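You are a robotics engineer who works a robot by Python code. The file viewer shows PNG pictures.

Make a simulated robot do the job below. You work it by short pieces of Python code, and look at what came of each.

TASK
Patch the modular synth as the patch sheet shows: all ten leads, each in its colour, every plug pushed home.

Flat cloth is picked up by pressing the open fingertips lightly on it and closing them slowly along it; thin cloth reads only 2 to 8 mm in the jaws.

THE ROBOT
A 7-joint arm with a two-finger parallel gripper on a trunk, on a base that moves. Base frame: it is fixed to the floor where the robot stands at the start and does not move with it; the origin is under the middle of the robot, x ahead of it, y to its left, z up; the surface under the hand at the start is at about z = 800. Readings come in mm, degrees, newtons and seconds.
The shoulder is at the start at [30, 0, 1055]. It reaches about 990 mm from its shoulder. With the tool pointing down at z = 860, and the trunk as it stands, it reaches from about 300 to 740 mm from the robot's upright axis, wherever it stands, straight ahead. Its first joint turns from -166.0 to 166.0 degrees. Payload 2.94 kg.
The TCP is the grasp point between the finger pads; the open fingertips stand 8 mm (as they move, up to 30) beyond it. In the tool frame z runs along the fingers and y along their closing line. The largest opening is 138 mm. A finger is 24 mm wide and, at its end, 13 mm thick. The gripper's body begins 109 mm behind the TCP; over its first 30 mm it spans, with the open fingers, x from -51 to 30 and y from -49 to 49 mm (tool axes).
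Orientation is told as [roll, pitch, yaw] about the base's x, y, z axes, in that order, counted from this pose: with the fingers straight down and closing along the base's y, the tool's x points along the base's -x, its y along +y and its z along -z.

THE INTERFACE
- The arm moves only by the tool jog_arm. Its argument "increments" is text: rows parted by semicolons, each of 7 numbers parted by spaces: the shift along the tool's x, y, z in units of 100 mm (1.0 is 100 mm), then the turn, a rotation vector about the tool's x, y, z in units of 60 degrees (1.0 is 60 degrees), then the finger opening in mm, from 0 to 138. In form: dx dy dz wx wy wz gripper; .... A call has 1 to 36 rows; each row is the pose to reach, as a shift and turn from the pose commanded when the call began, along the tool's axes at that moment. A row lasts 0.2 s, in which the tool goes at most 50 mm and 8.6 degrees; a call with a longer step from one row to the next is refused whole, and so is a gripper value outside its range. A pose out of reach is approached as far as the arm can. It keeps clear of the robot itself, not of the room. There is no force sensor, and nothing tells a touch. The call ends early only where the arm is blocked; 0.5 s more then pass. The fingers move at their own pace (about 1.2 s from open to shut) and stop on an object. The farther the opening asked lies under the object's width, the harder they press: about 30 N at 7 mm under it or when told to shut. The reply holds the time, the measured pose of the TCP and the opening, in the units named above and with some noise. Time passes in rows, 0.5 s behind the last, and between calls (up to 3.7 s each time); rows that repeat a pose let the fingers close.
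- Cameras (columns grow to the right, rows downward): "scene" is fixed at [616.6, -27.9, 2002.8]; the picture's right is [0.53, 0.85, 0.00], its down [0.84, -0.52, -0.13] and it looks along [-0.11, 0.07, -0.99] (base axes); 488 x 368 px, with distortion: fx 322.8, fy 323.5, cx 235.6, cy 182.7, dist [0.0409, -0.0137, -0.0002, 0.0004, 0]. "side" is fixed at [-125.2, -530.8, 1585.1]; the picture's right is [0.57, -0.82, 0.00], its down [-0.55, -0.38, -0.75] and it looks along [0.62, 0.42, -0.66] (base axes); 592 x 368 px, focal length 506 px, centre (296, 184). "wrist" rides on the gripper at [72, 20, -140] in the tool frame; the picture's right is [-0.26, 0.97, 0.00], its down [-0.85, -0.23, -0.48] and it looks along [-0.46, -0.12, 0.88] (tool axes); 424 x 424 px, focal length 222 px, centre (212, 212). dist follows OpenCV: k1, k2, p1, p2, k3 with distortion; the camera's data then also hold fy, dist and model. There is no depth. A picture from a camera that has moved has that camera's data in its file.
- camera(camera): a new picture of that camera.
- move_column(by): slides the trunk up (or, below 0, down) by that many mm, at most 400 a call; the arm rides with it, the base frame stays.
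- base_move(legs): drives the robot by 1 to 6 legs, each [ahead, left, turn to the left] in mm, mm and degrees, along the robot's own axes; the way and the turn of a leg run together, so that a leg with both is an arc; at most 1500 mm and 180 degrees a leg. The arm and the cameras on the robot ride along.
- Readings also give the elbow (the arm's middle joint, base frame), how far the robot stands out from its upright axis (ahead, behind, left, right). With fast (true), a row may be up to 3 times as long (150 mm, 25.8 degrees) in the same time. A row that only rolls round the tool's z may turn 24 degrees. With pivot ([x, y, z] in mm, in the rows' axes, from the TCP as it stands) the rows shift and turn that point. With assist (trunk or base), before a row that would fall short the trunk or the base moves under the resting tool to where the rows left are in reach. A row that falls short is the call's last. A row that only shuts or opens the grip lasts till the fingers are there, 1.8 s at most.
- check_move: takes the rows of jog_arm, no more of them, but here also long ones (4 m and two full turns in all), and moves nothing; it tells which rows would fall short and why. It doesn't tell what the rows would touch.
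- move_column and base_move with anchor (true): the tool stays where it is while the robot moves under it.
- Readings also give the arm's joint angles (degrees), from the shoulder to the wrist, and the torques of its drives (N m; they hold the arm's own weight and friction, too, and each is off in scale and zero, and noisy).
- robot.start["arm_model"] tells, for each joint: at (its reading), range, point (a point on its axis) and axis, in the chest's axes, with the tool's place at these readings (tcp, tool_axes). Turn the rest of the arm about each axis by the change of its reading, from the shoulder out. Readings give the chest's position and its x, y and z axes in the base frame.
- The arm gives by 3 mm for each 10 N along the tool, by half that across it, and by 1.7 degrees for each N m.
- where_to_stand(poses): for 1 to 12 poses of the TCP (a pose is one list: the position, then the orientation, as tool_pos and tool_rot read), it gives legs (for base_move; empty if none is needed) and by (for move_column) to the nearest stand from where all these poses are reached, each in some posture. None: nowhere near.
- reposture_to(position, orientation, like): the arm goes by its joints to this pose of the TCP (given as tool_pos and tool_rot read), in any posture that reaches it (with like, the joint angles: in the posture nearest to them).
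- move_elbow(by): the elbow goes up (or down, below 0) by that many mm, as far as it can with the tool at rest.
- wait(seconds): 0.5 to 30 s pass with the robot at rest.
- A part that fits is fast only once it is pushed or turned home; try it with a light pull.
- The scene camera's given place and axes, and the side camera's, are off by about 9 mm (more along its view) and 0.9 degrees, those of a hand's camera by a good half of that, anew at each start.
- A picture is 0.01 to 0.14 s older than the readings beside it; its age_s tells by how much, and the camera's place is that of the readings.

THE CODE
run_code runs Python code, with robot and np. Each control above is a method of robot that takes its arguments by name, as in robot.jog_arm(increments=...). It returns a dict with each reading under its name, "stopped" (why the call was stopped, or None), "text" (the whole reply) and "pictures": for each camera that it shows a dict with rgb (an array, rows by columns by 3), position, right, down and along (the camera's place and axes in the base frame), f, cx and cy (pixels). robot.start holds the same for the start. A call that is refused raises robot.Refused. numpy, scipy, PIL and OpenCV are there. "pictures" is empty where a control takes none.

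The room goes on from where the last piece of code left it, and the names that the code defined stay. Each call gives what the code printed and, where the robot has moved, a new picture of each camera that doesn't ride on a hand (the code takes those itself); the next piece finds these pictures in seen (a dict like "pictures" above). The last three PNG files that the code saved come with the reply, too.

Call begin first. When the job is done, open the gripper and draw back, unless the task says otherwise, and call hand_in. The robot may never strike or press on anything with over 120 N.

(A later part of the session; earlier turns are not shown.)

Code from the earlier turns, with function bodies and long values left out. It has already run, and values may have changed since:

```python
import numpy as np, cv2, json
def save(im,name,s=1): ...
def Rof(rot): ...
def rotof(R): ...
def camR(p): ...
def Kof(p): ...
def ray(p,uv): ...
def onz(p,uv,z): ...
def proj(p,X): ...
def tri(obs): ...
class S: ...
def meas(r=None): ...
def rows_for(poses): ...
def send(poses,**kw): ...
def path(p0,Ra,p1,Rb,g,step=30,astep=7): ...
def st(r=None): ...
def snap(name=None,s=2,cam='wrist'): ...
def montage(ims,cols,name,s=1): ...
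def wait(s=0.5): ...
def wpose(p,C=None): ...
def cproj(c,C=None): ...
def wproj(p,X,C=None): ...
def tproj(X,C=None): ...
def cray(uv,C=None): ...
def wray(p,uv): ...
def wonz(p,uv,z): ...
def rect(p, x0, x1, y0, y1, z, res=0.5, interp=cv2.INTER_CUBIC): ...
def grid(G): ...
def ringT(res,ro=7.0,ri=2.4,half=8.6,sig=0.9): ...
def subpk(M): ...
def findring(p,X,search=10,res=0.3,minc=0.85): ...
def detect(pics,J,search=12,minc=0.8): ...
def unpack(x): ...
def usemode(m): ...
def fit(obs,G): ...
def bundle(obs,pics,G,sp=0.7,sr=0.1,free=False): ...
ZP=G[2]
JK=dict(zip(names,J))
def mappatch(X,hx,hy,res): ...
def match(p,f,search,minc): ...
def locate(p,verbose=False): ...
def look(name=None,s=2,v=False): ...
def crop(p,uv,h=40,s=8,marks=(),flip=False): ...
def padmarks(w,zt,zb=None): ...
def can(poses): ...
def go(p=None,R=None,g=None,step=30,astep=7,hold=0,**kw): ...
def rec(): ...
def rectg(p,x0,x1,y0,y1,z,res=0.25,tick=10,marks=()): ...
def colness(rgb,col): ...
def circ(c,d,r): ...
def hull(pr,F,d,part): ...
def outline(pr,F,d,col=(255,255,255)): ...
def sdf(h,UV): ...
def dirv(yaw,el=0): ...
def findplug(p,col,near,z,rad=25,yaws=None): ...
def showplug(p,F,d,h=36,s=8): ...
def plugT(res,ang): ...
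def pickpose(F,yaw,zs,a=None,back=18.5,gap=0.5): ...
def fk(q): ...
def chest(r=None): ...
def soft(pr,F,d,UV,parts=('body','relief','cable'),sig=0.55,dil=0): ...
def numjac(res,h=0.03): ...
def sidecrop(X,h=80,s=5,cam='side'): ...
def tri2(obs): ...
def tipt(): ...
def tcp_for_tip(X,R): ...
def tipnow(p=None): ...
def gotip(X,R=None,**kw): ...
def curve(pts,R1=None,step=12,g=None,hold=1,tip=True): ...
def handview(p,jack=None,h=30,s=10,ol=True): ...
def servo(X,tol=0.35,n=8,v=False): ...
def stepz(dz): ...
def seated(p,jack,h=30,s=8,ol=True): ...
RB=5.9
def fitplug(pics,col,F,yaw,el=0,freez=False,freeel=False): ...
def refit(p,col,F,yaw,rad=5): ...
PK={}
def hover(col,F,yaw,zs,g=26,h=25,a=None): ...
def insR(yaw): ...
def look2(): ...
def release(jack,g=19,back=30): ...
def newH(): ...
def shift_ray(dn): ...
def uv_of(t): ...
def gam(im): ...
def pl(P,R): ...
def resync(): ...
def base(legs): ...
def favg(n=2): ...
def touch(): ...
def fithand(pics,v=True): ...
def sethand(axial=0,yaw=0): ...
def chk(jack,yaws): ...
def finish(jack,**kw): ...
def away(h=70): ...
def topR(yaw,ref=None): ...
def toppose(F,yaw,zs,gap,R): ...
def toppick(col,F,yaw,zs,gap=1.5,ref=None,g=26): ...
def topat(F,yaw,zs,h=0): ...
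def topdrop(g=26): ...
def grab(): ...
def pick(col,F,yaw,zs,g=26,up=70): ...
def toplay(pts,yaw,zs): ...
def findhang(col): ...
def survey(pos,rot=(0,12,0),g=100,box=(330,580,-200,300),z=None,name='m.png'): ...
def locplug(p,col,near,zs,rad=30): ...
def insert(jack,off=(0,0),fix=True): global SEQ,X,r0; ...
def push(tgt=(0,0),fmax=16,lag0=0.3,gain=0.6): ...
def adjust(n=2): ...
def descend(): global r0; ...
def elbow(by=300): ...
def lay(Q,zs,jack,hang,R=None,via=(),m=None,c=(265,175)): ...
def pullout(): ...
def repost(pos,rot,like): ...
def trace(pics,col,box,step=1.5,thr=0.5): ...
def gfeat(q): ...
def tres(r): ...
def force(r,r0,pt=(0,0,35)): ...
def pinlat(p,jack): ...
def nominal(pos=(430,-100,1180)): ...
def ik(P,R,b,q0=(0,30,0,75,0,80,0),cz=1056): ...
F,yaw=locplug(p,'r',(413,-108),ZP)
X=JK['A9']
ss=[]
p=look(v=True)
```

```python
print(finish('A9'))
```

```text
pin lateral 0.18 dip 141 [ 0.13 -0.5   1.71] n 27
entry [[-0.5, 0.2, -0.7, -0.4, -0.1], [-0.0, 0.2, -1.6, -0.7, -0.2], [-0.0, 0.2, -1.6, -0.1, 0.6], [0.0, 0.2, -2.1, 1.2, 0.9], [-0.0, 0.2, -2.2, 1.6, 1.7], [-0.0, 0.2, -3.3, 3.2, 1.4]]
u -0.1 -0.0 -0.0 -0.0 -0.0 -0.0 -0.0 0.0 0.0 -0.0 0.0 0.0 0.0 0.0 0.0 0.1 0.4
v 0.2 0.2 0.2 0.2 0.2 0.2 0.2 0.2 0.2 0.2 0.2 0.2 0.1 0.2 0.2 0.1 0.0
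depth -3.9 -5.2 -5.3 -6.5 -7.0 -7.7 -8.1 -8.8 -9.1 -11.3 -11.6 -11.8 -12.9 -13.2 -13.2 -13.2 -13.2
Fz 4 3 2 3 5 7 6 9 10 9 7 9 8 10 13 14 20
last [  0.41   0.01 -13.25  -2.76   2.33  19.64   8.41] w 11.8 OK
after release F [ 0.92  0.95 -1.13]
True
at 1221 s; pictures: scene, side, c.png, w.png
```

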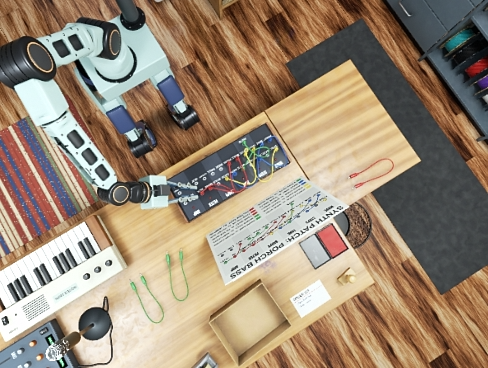

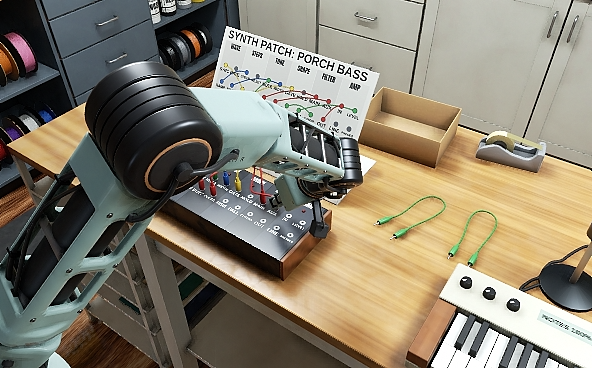

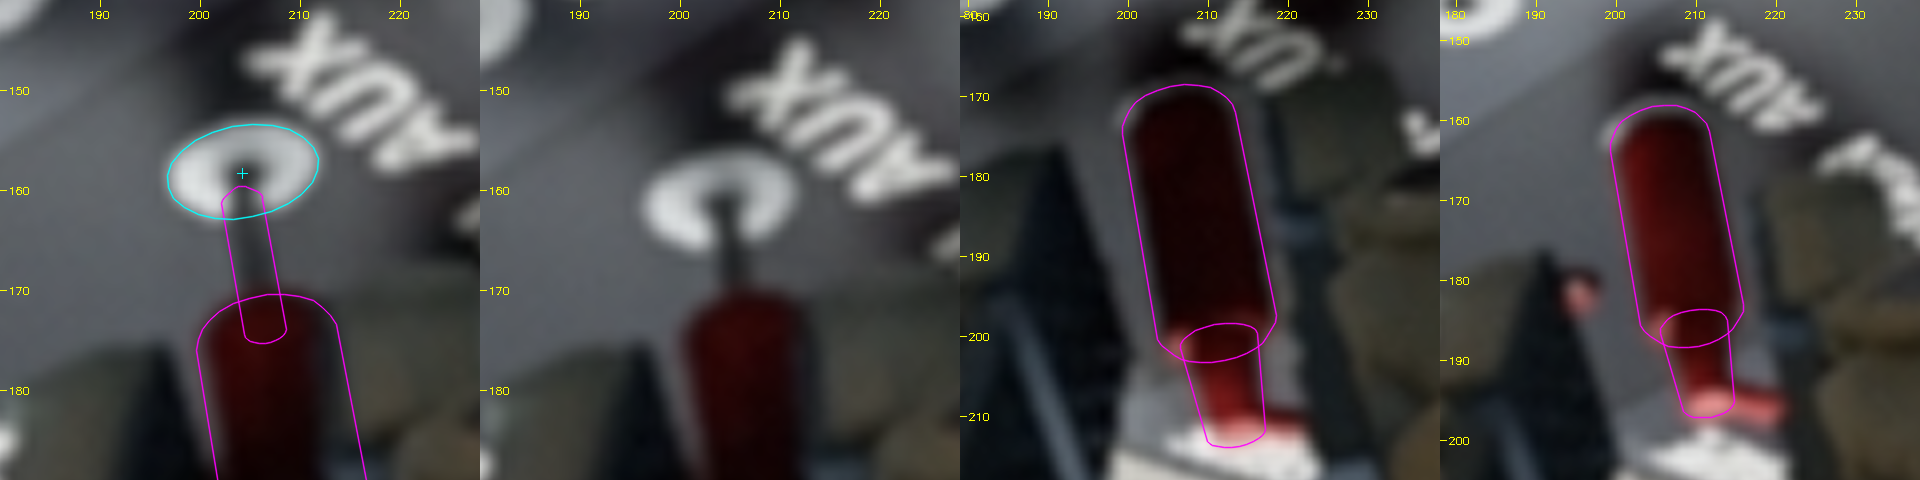

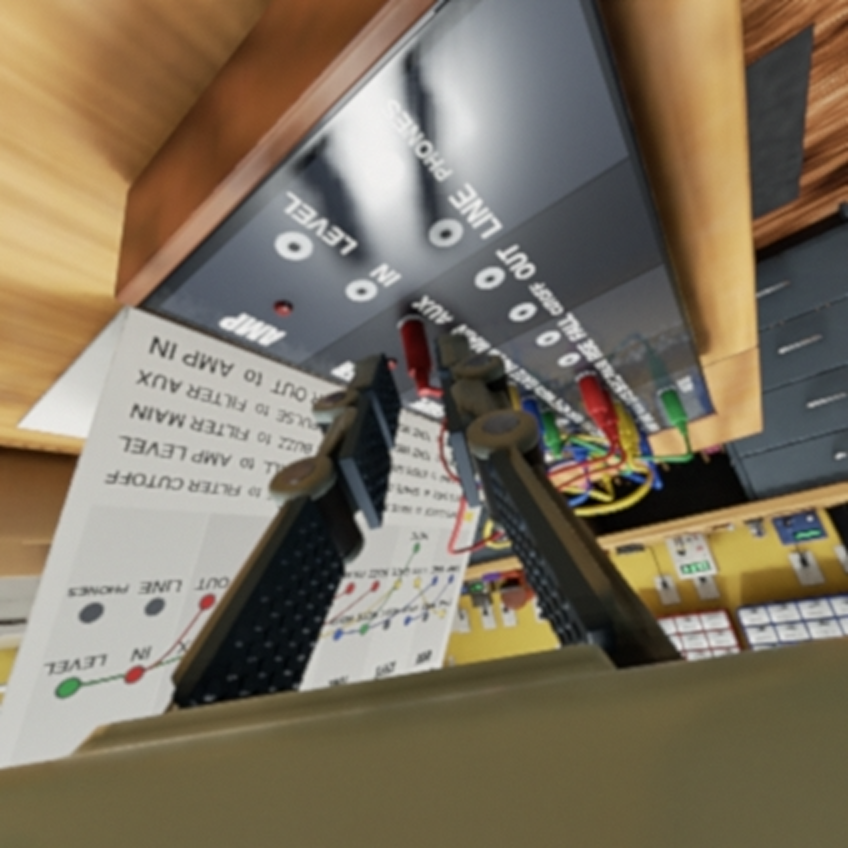

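```python
away(110);go([400,-100,1100],[0,0,20]);nominal((400,-100,1150))
p=survey([400,-20,1070],(0,15,0),g=130)
q=snap(cam='side')
save(sidecrop([440,-30,900],70,6),'s.png')
```

```text
t 1228.2 pos [ 399.7  -98.7 1149.6] rot [-0.1 -0.1 -0.1] w 25.7 | err [-0.3  1.3 -0.4] [-0.1 -0.1 -0.1] | q [1.9, 16.4, 0.0, 74.5, -0.1, 89.0, -1.3]
None
locate n 42 res 0.09 corr [-0.24  0.4   0.72 -0.    0.01  0.13]
at 1229 s; pictures: scene, side, m.png, s.png
```

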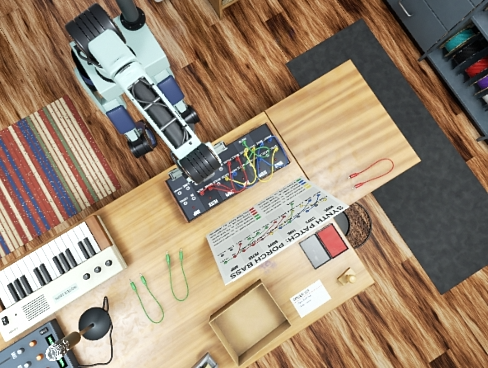

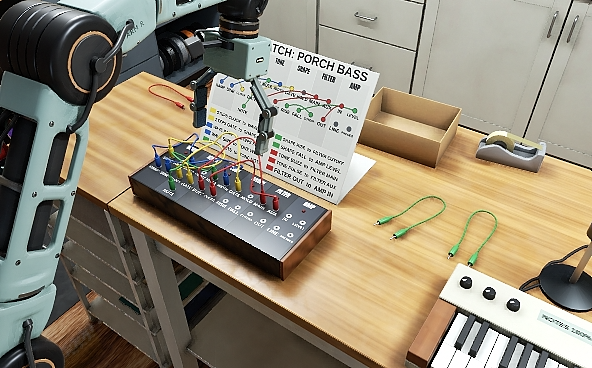

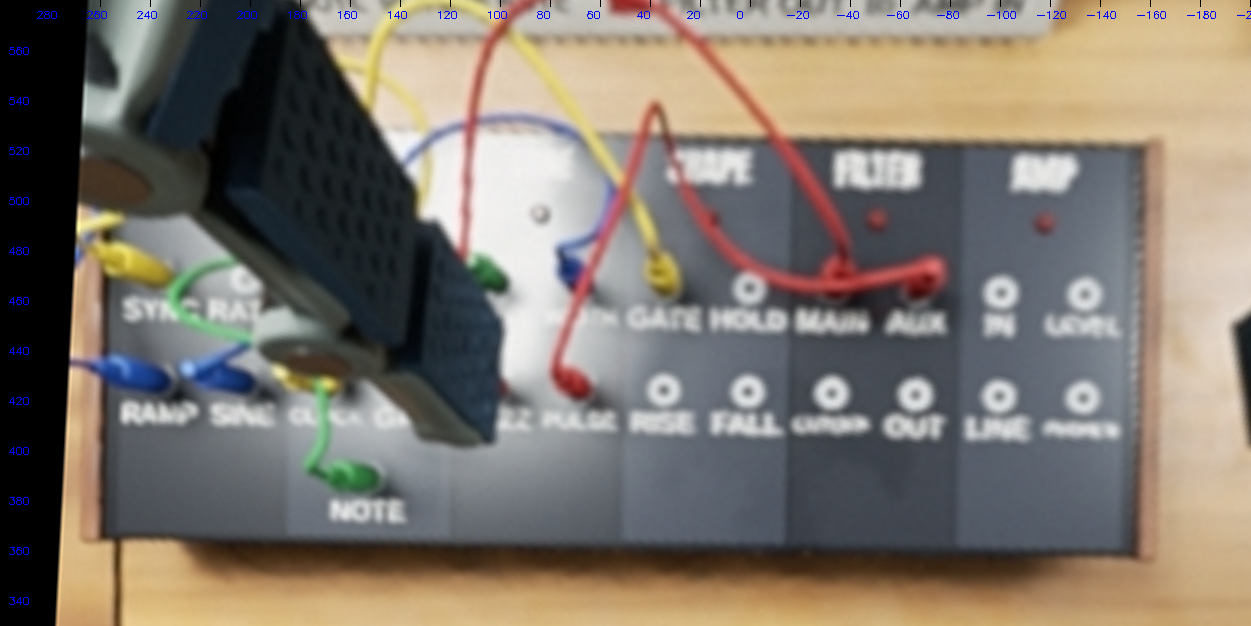

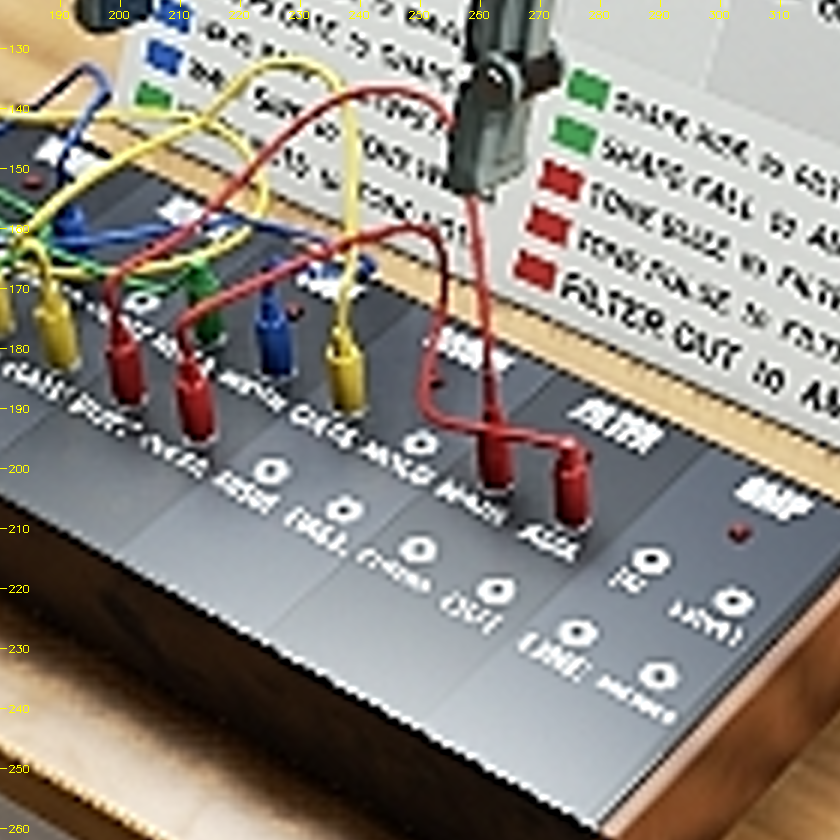

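```python
go([400,-100,1150],[0,0,0],g=100)
base([[35,-115,0]])
p=survey([560,-300,1030],(0,0,0),g=120,box=(420,780,-500,-160),z=805)
save(p['rgb'],'w.png',2)
G2a=locplug(p,'g',(610,-249),800,15);G2b=locplug(p,'g',(593,-286),800,15);G3a=locplug(p,'g',(613,-405),800,15);G3b=locplug(p,'g',(610,-446),800,15)
```

```text
None [-77.5, -200.9, 0.3] [433.9, -218.2, 1147.9] [0.3, -0.1, -0.1] [-79.5, -202.0, 1056.6]
locate: too few 2
plug [ 600.19 -243.73  805.9 ] yaw 154.8 score 0.69 rms 0.09
plug [ 584.62 -290.37  805.9 ] yaw 160.7 score 0.74 rms 0.09
plug [ 602.94 -405.15  805.9 ] yaw 176.6 score 0.67 rms 0.08
plug [ 601.09 -445.55  805.9 ] yaw -182.6 score 0.70 rms 0.08
at 1235 s; pictures: scene, side, m.png, w.png
```

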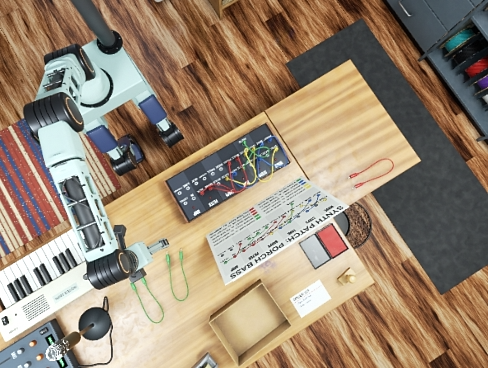

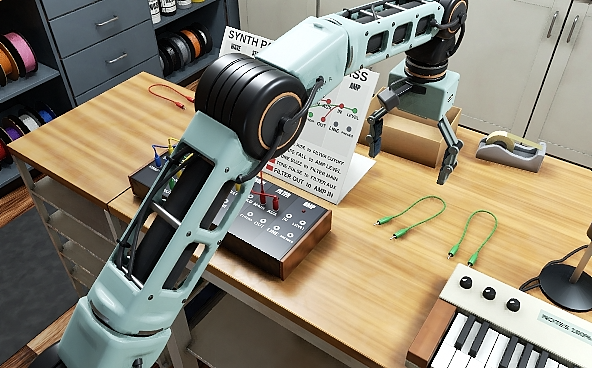

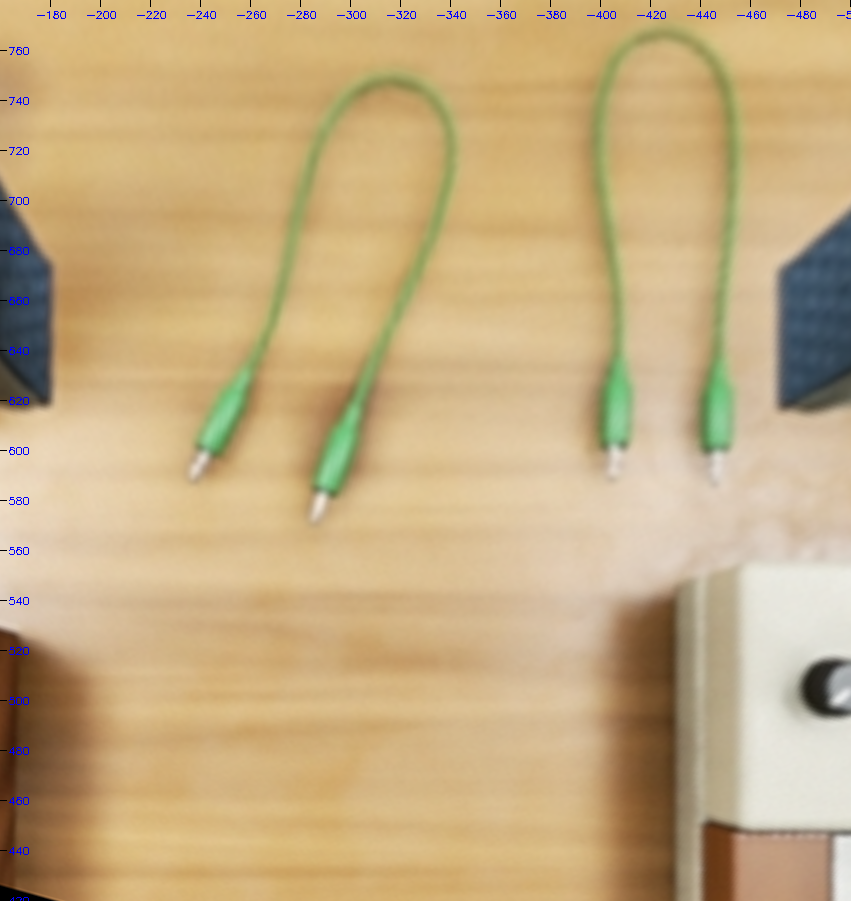

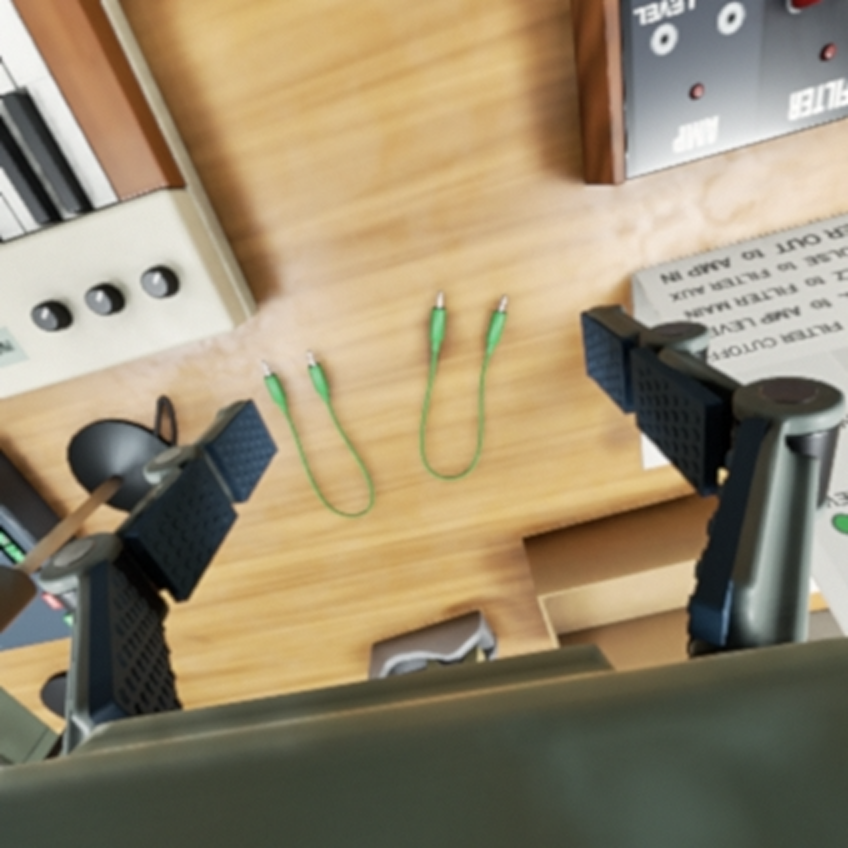

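```python
q=toppick('g',*G2b,800,ref=-20)
toplay([[575,-290,6],[520,-310,6]],150,800)
toplay([[470,-305,6],[442,-270,6],[438,-228,5]],90,800)
toplay([[438,-225,0.3]],90,800);topdrop()
p=survey([450,-290,1010],(0,0,-45),g=100,box=(360,760,-480,-150),z=805)
F,yaw=locplug(p,'g',(438,-238),800,15)
```

```text
top [ 582.79 -289.8   805.9 ] 159.4616389779871 0.865851 0.14106618206382462 [-1.09 -0.93  0.2 ]
F [ 0.08 -0.02 -0.2 ]
width 11.4
locate: too few 2
plug [ 439.31 -222.25  805.9 ] yaw 99.1 score 0.76 rms 0.11
at 1251 s; pictures: scene, side, m.png
```

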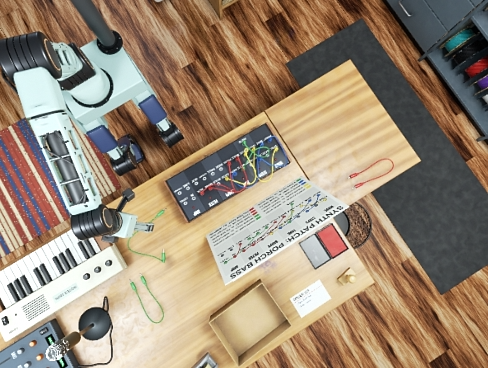

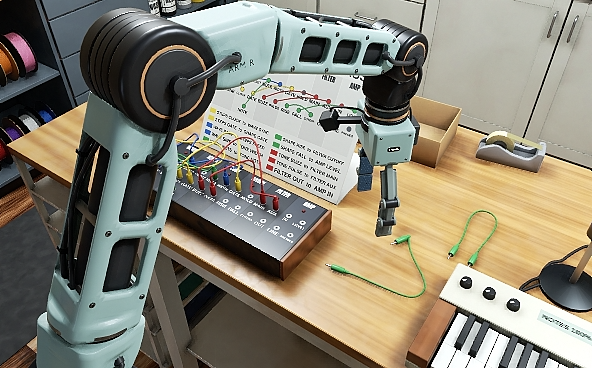

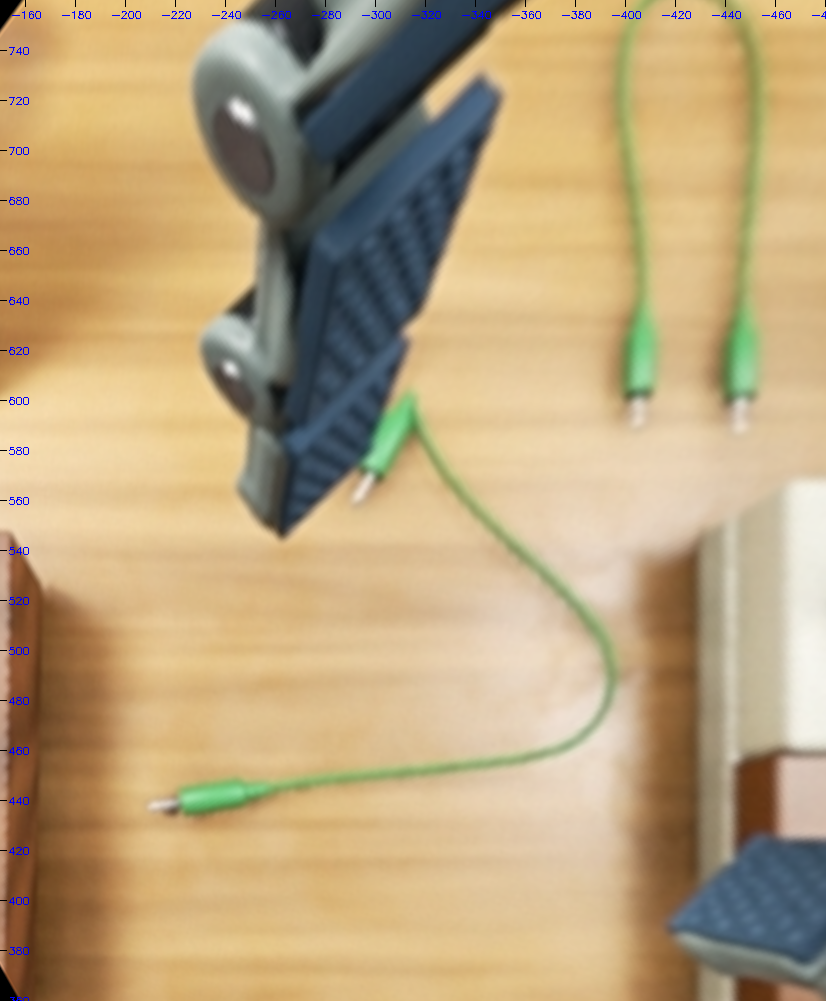

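```python
go([445,-280,1000],[0,25,-70],g=26)
pick('g',F,yaw,800)
```

```text
hover [ 438.09 -222.44  805.9 ] yaw 98.4 score 0.84 rms 0.12 18 vis-cmd [0.78 1.18 2.35]
touch 3: corner-zs 1.09 Ft [ 5.79  0.3  40.62] dt [0.64 0.   0.77] back 19.7 score 0.83 rms 0.14 F [ 0.1  -0.33  2.63] loc 7
width 11.5 F [ 0.59 -0.19 -0.17]
hand fit: axial 1.10 yaw 1.60 tip y 0.70 rms 0.80
t 1262.7 pos [ 444.3 -259.8  847.7] rot [ -0.3  50.  -80.5] w 11.5 | err [ 0.75 -1.43  0.25] [-0.03  0.19 -0.08] | q [21.3, 54.7, -8.5, 78.9, 44.1, 86.5, 33.1]
at 1263 s; pictures: scene, side, c.png
```

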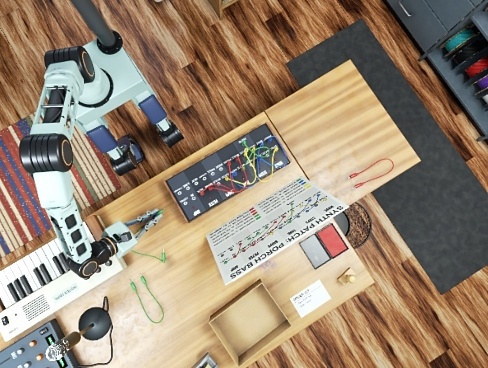

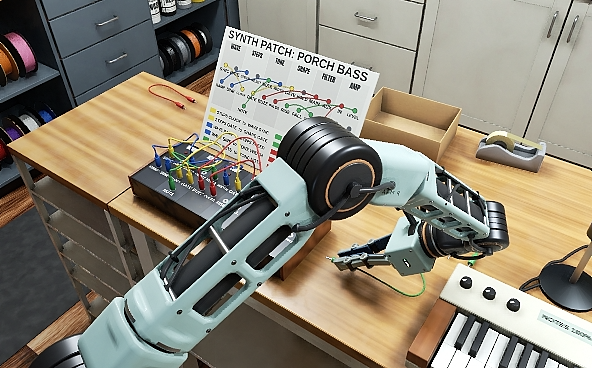

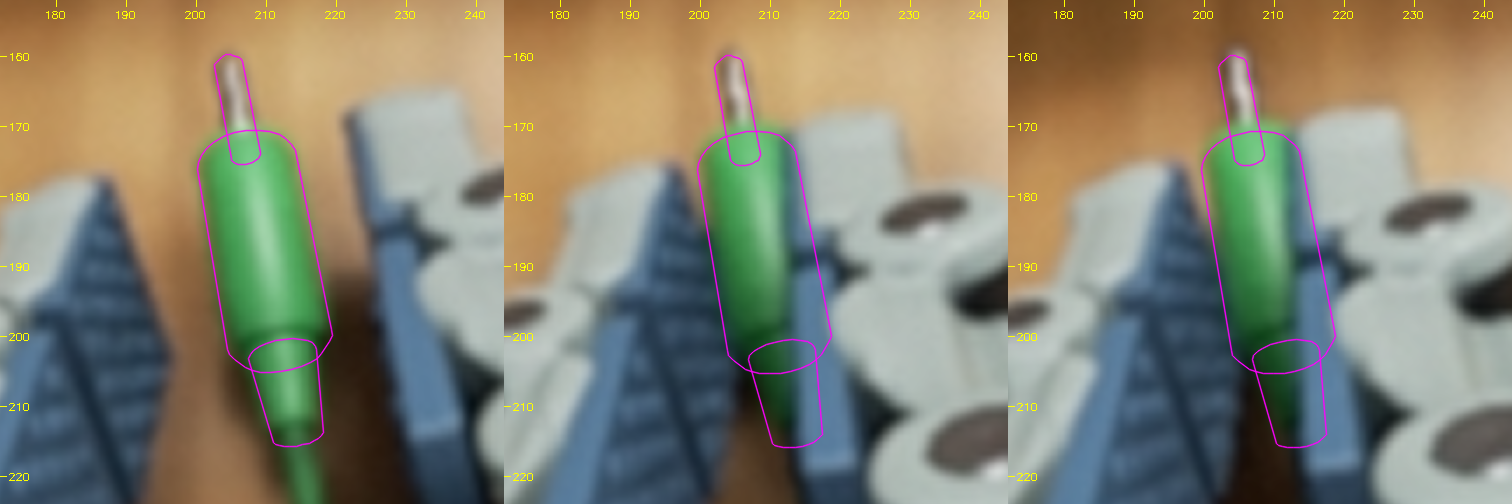

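```python
sethand(0.8,1.3)
curve([[445,-240,900],[460,-270,1010]],insR(-60),step=10)
curve([[440,-260,1110],[400,-200,1160]],insR(10),step=10);wait(2)
chk('B6',[0,15,30,45])
p=look(v=True);hang=findhang('g');st()
```

```text
B6 0 every row is in reach
B6 15 every row is in reach
B6 30 every row is in reach
B6 45 every row is in reach
locate n 3 res 0.07 corr [ 0.38  0.19  0.14  0.03 -0.05 -0.01]
hang [ 434. -188.  934.] [  34.   12. -226.] 0.91
t 1274.0 pos [ 379.2 -202.8 1210.1] rot [ -2.  -39.8  11.1] w 11.5 | err [0.64 0.35 0.46] [-0.26  0.11 -0.18] | q [-57.3, -31.1, -38.7, 113.9, -30.7, 52.9, 16.4]
at 1275 s; pictures: scene, side, s.png
```

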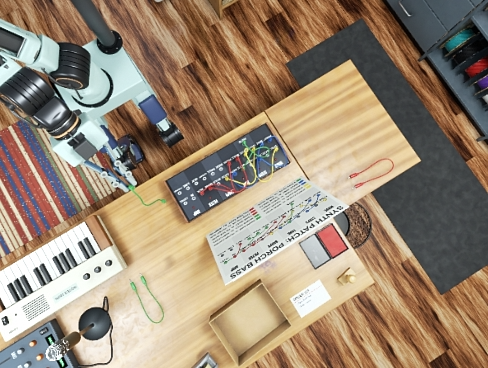

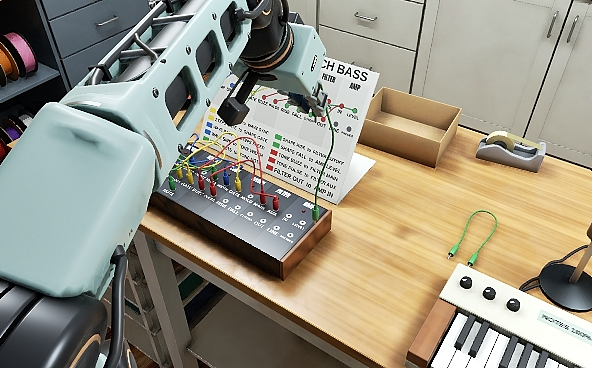

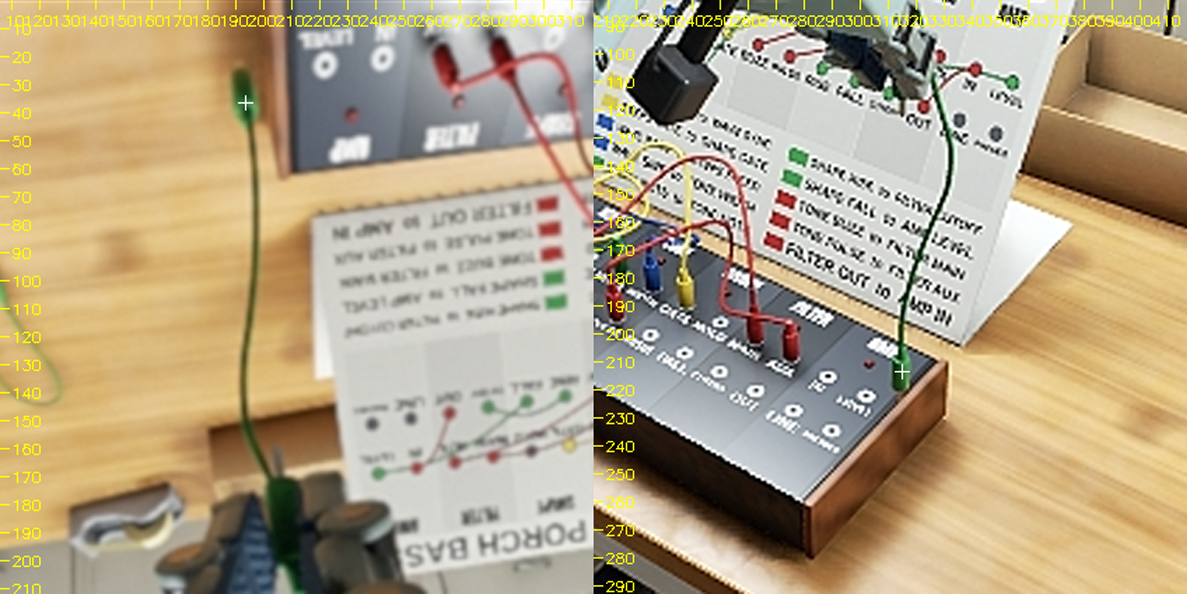

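```python
gotip([412,-163,1150],step=6);wait(3);hang=findhang('g')
p=lay((447,-150),ZP,'B6',hang,R=insR(12),via=[[412,-20,985]],m=(0.03,1,0))
```

```text
hang [ 450. -151.  921.] [  38.   12. -229.] 0.95
locate n 39 res 0.11 corr [-0.6  -0.1   0.3  -0.02  0.   -0.09]
t 1298.8 pos [404.3  31.4 929.7] rot [ -1.8 -39.7  13.2] w 11.5 | err [0.99 0.28 0.09] [-0.14  0.24  0.04] | q [-150.3, -39.3, -101.0, 130.9, -101.4, 52.2, 102.3]
at 1299 s; pictures: scene, side, w.png, c.png, s.png
```

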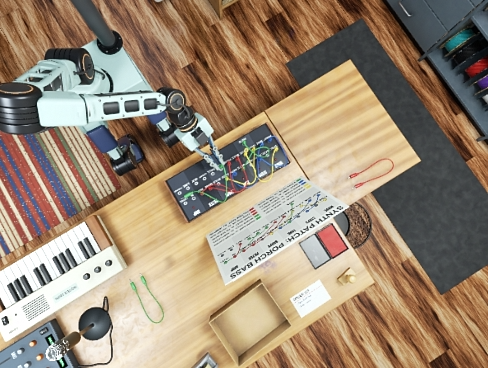

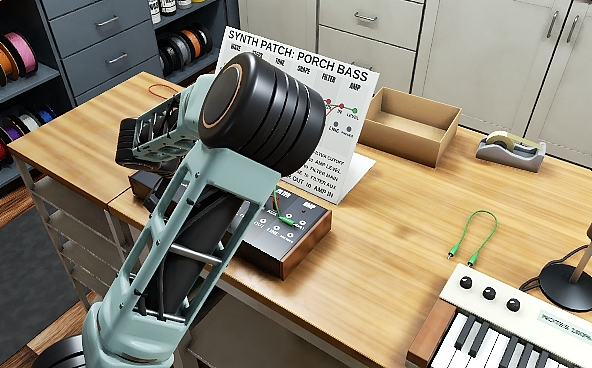

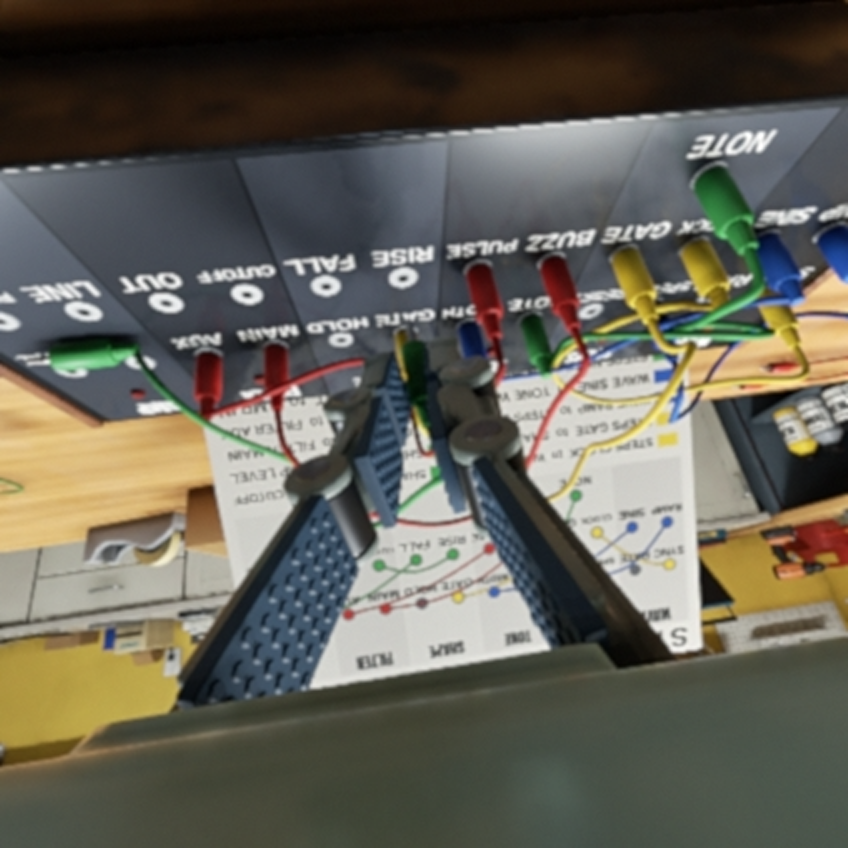

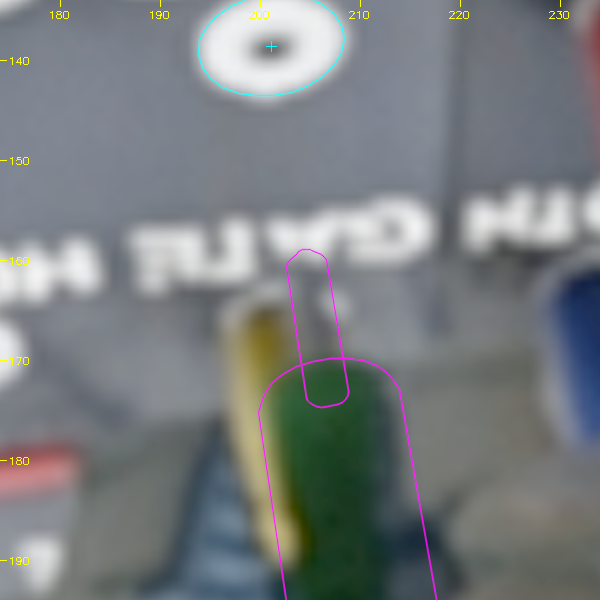

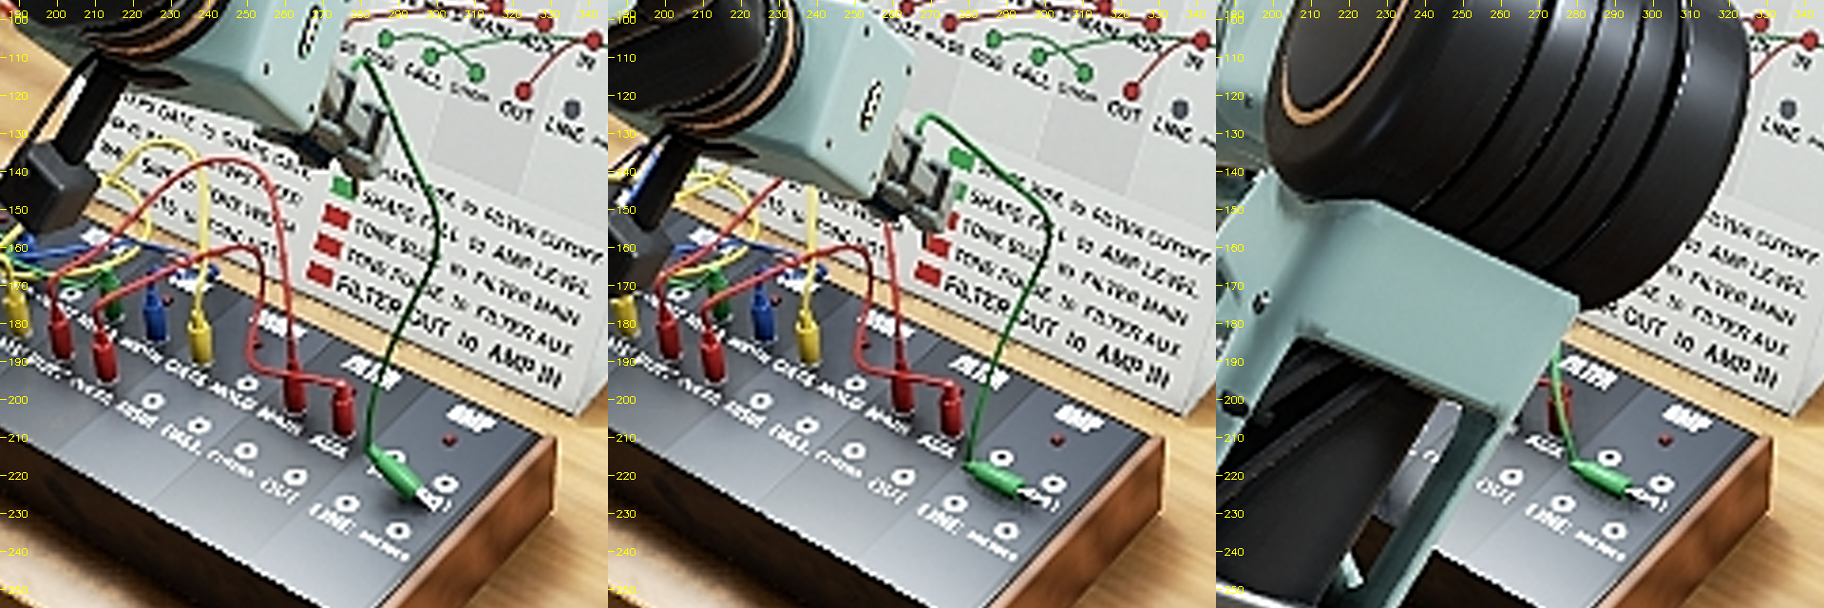

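```python
X=JK['B6'];print(can([(tcp_for_tip(X+[0,0,z],S.R),S.R,0) for z in (10,0,-10,-24)]))
print(S.last['elbow'])
```

```text
(True, 'every row is in reach')
[168.6, -290.4, 1331.5]
at 1299 s; pictures: scene, side
```

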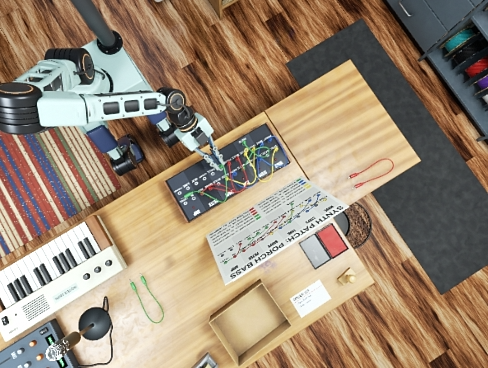

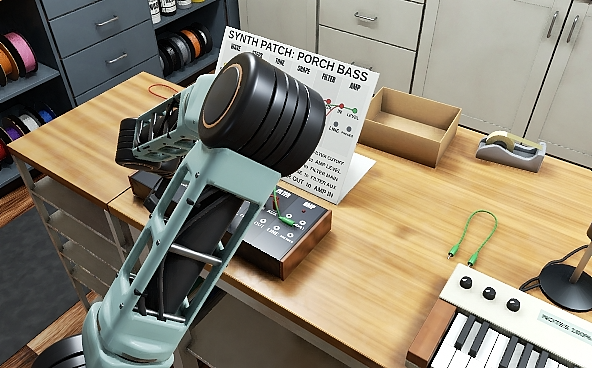

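```python
print(finish('B6'));st()
```

```text
pin lateral -0.43 dip 130 [-0.55  0.16  2.39] n 36
after fix (np.float64(0.090707938931659), np.float64(120.61648432413736)) [0.22 0.45 1.34]
entry [[-0.6, -0.3, -0.8, -0.1, 0.0], [-0.2, -0.1, -1.6, 0.6, 0.1], [-0.2, -0.1, -1.8, 0.4, 0.7], [0.3, -0.1, -2.3, 0.2, 1.0], [0.3, -0.1, -2.4, 2.1, 1.7], [0.3, -0.1, -3.7, 2.4, 1.2]]
u 0.2 0.3 0.6 0.6 0.7 0.6 0.6 0.6 0.5 0.5 0.3 0.3 0.3 0.3 0.3 0.3
v -0.1 -0.2 -0.2 -0.2 -0.2 -0.2 -0.2 -0.2 -0.3 -0.3 -0.3 -0.3 -0.4 -0.4 -0.4 -0.4
depth -4.1 -5.9 -7.0 -7.0 -7.0 -8.0 -8.2 -8.8 -11.0 -11.7 -13.0 -13.4 -13.4 -13.4 -13.4 -13.4
Fz 4 3 2 2 4 4 7 8 7 7 8 9 12 16 15 17
last [  0.35  -0.41 -13.4    2.28   0.8   16.94   7.46] w 11.5 OK
after release F [ 0.04  0.4  -0.44]
True
t 1317.7 pos [383.6  27.2 914.9] rot [ -1.8 -39.7  13.1] w 18.7 | err [ 1.15 -0.14  0.09] [-0.14  0.24 -0.06] | q [-150.8, -40.2, -101.1, 134.9, -105.0, 53.9, 107.6]
at 1318 s; pictures: scene, side, c.png, w.png
```

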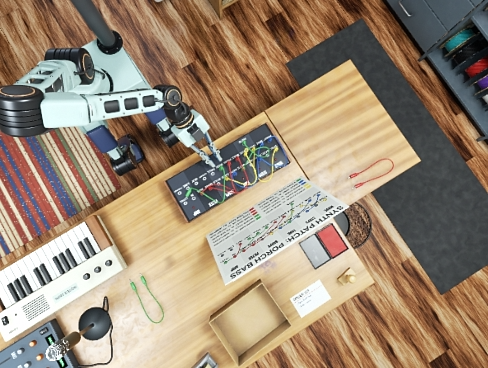

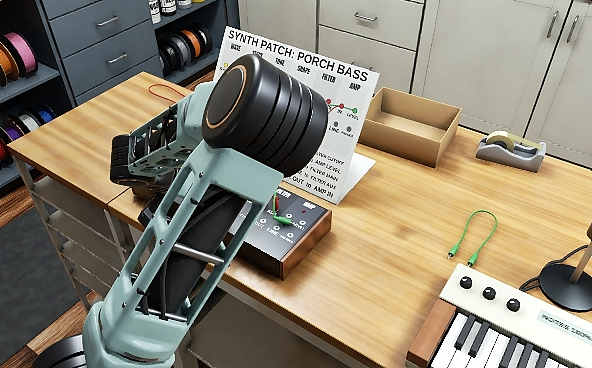

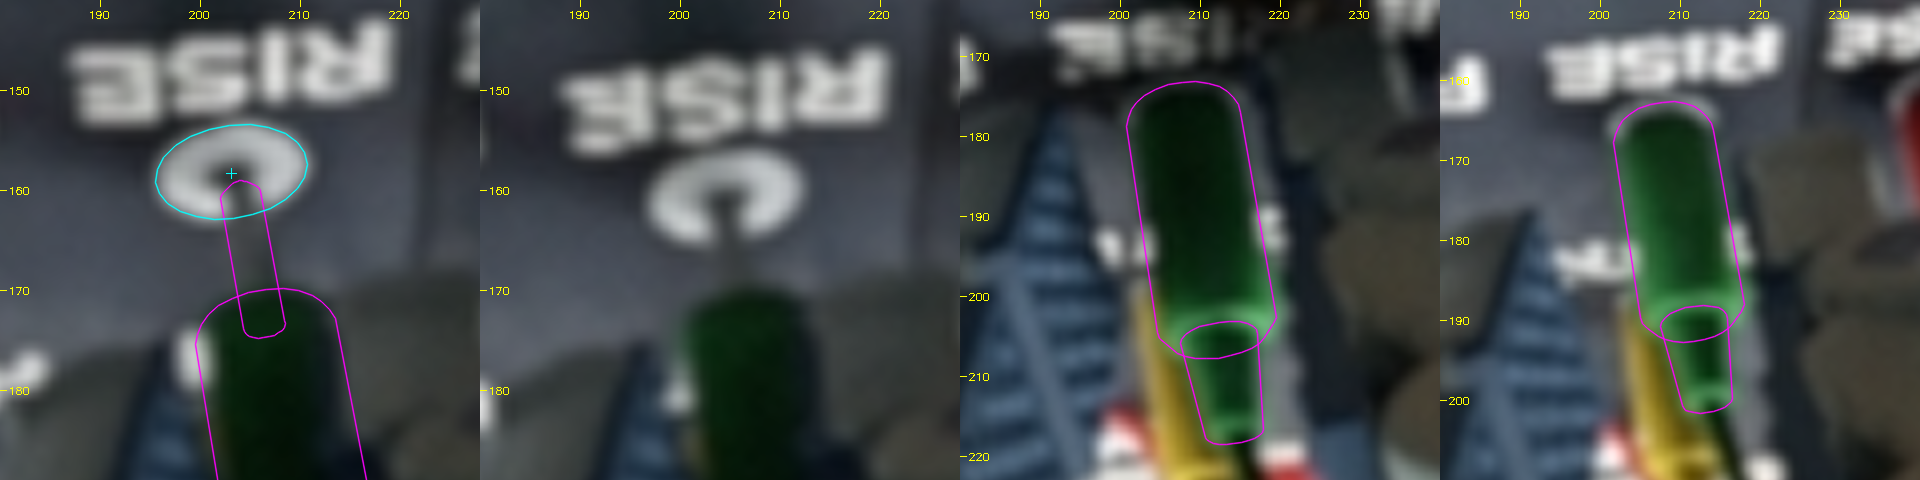

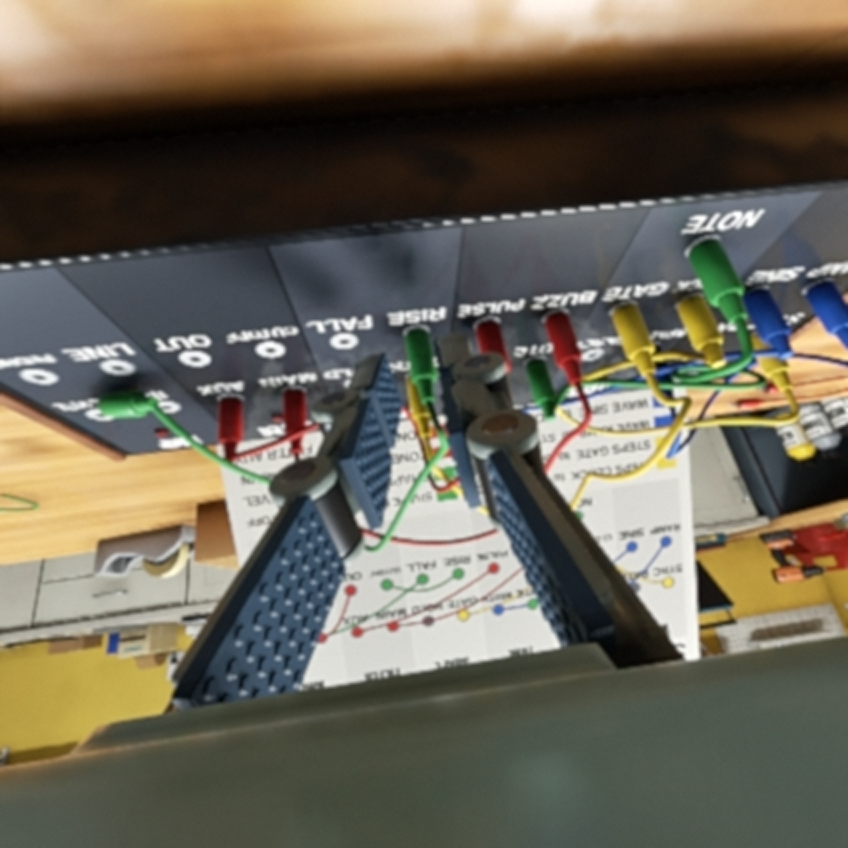

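```python
away(120);go([390,-20,1150],[0,-15,10]);st()
try: nominal((420,-130,1180))
except Exception as e: print(e);st()
p=survey([400,-60,1075],(0,15,0),g=125)
F,yaw=locplug(p,'g',(445,-112),ZP)
save(sidecrop([440,-30,900],70,6),'s.png');st()
```

```text
t 1321.5 pos [ 389.2  -18.1 1151.1] rot [ -0.1 -14.6  10.3] w 18.7 | err [-0.8  1.9  1.1] [-0.17  0.38  0.27] | q [-139.4, -39.9, -75.3, 91.7, -50.4, 89.0, 51.3]
t 1327.9 pos [ 419.  -130.1 1179.8] rot [0.  0.2 0.3] w 25.7 | err [-1.  -0.1 -0.2] [-0.   0.2  0.3] | q [-7.8, 15.5, 0.8, 70.6, -0.2, 94.1, 8.7]
None
locate n 32 res 0.10 corr [-0.66  0.23 -0.86  0.02  0.07 -0.03]
plug [434.03 -88.25 863.87] yaw 105.4 score 0.58 rms 0.20
t 1329.3 pos [ 401.3  -60.3 1075.4] rot [-0.2 14.8  0.1] w 125.3 | err [ 1.3 -0.3  0.4] [-0.19 -0.2   0.15] | q [-12.8, 26.0, 3.3, 74.1, 2.5, 94.2, 16.1]
at 1329 s; pictures: scene, side, m.png, s.png
```

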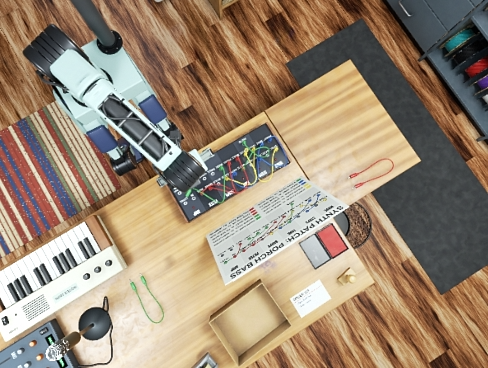

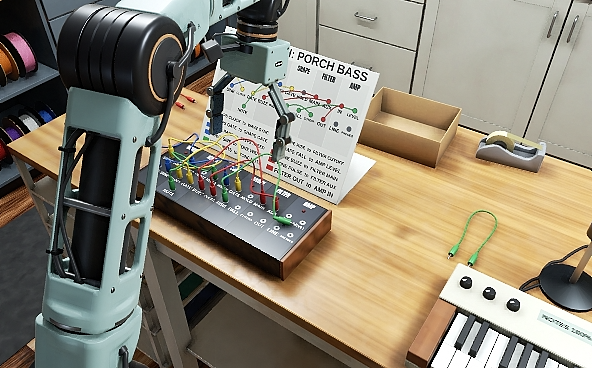

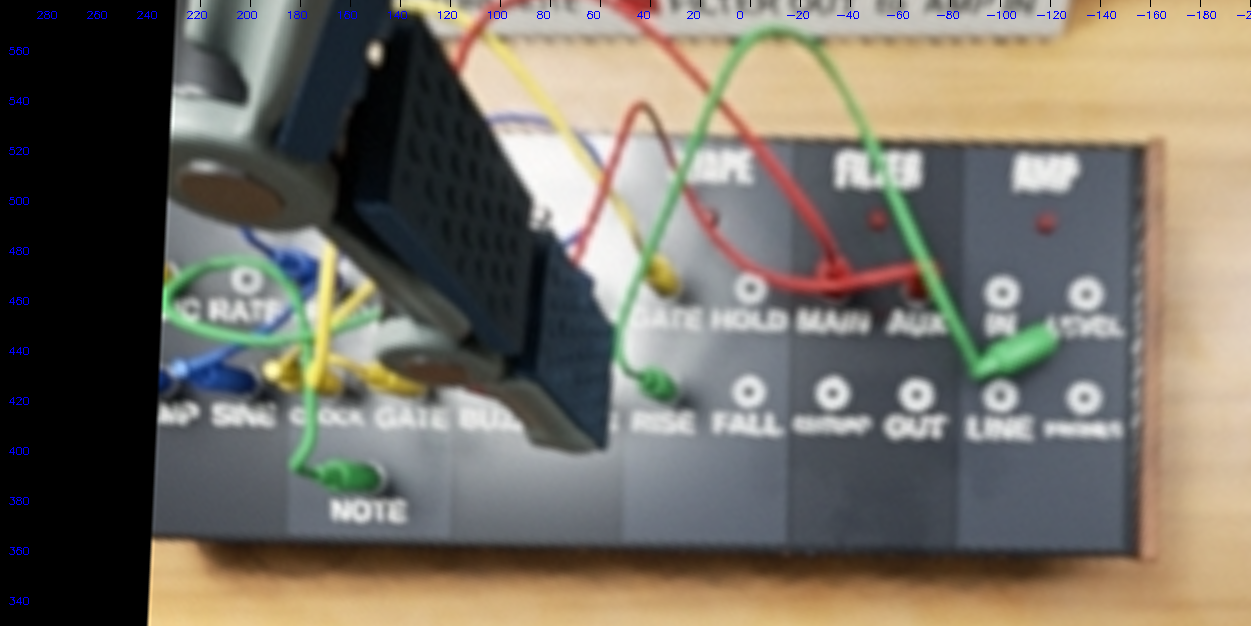

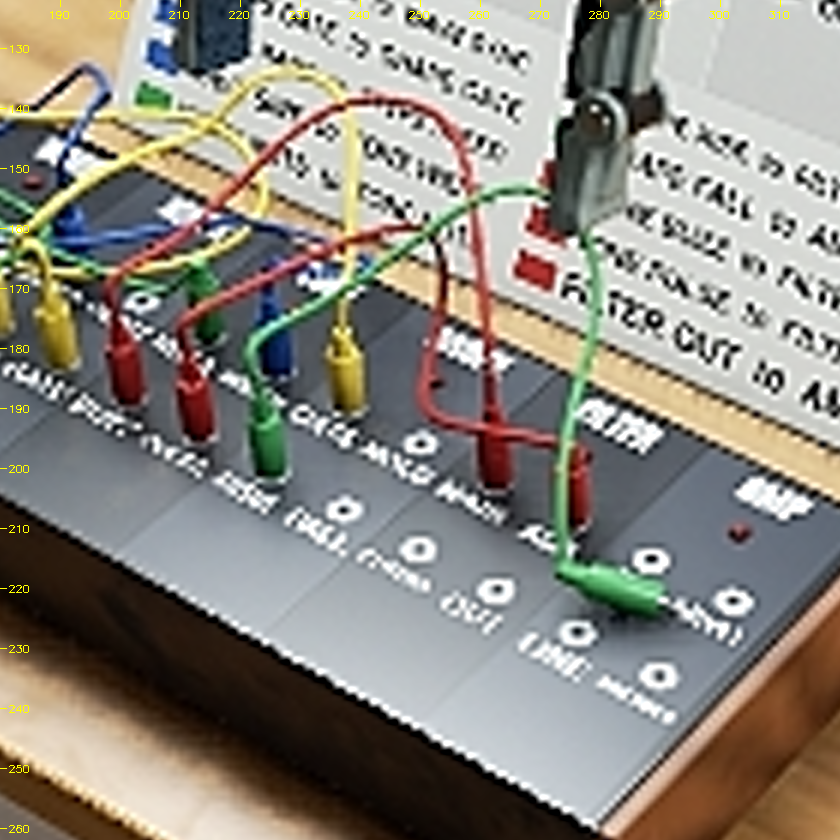

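```python
F,yaw,sc_,e=refit(p,'g',np.array([445,-121,ZP+RB]),-67,7);print(F,yaw,sc_,e)
go([400,-130,1090],[0,15,55],g=24)
P,R=pickpose(F,yaw,ZP);print(can([(P+[0,0,70],R,24),(P,R,24)]))
go(P+[0,0,90],R,g=24);p=hover('g',F,yaw,ZP,g=24)
montage([crop(p,(208,188),70,5,outline(lambda X:wproj(p,X),PK['F'],dirv(PK['yaw']),(255,0,255))),sidecrop([440,-70,890],50,7)],2,'c.png')
```

```text
[ 443.55 -117.47  863.87] -68.40566083416512 0.57500833 0.17069439874557632
(True, 'every row is in reach')
hover [ 444.92 -119.01  863.87] yaw -65.8 score 0.75 rms 0.19 13 vis-cmd [0.72 0.44 1.13]
at 1335 s; pictures: scene, side, c.png
```

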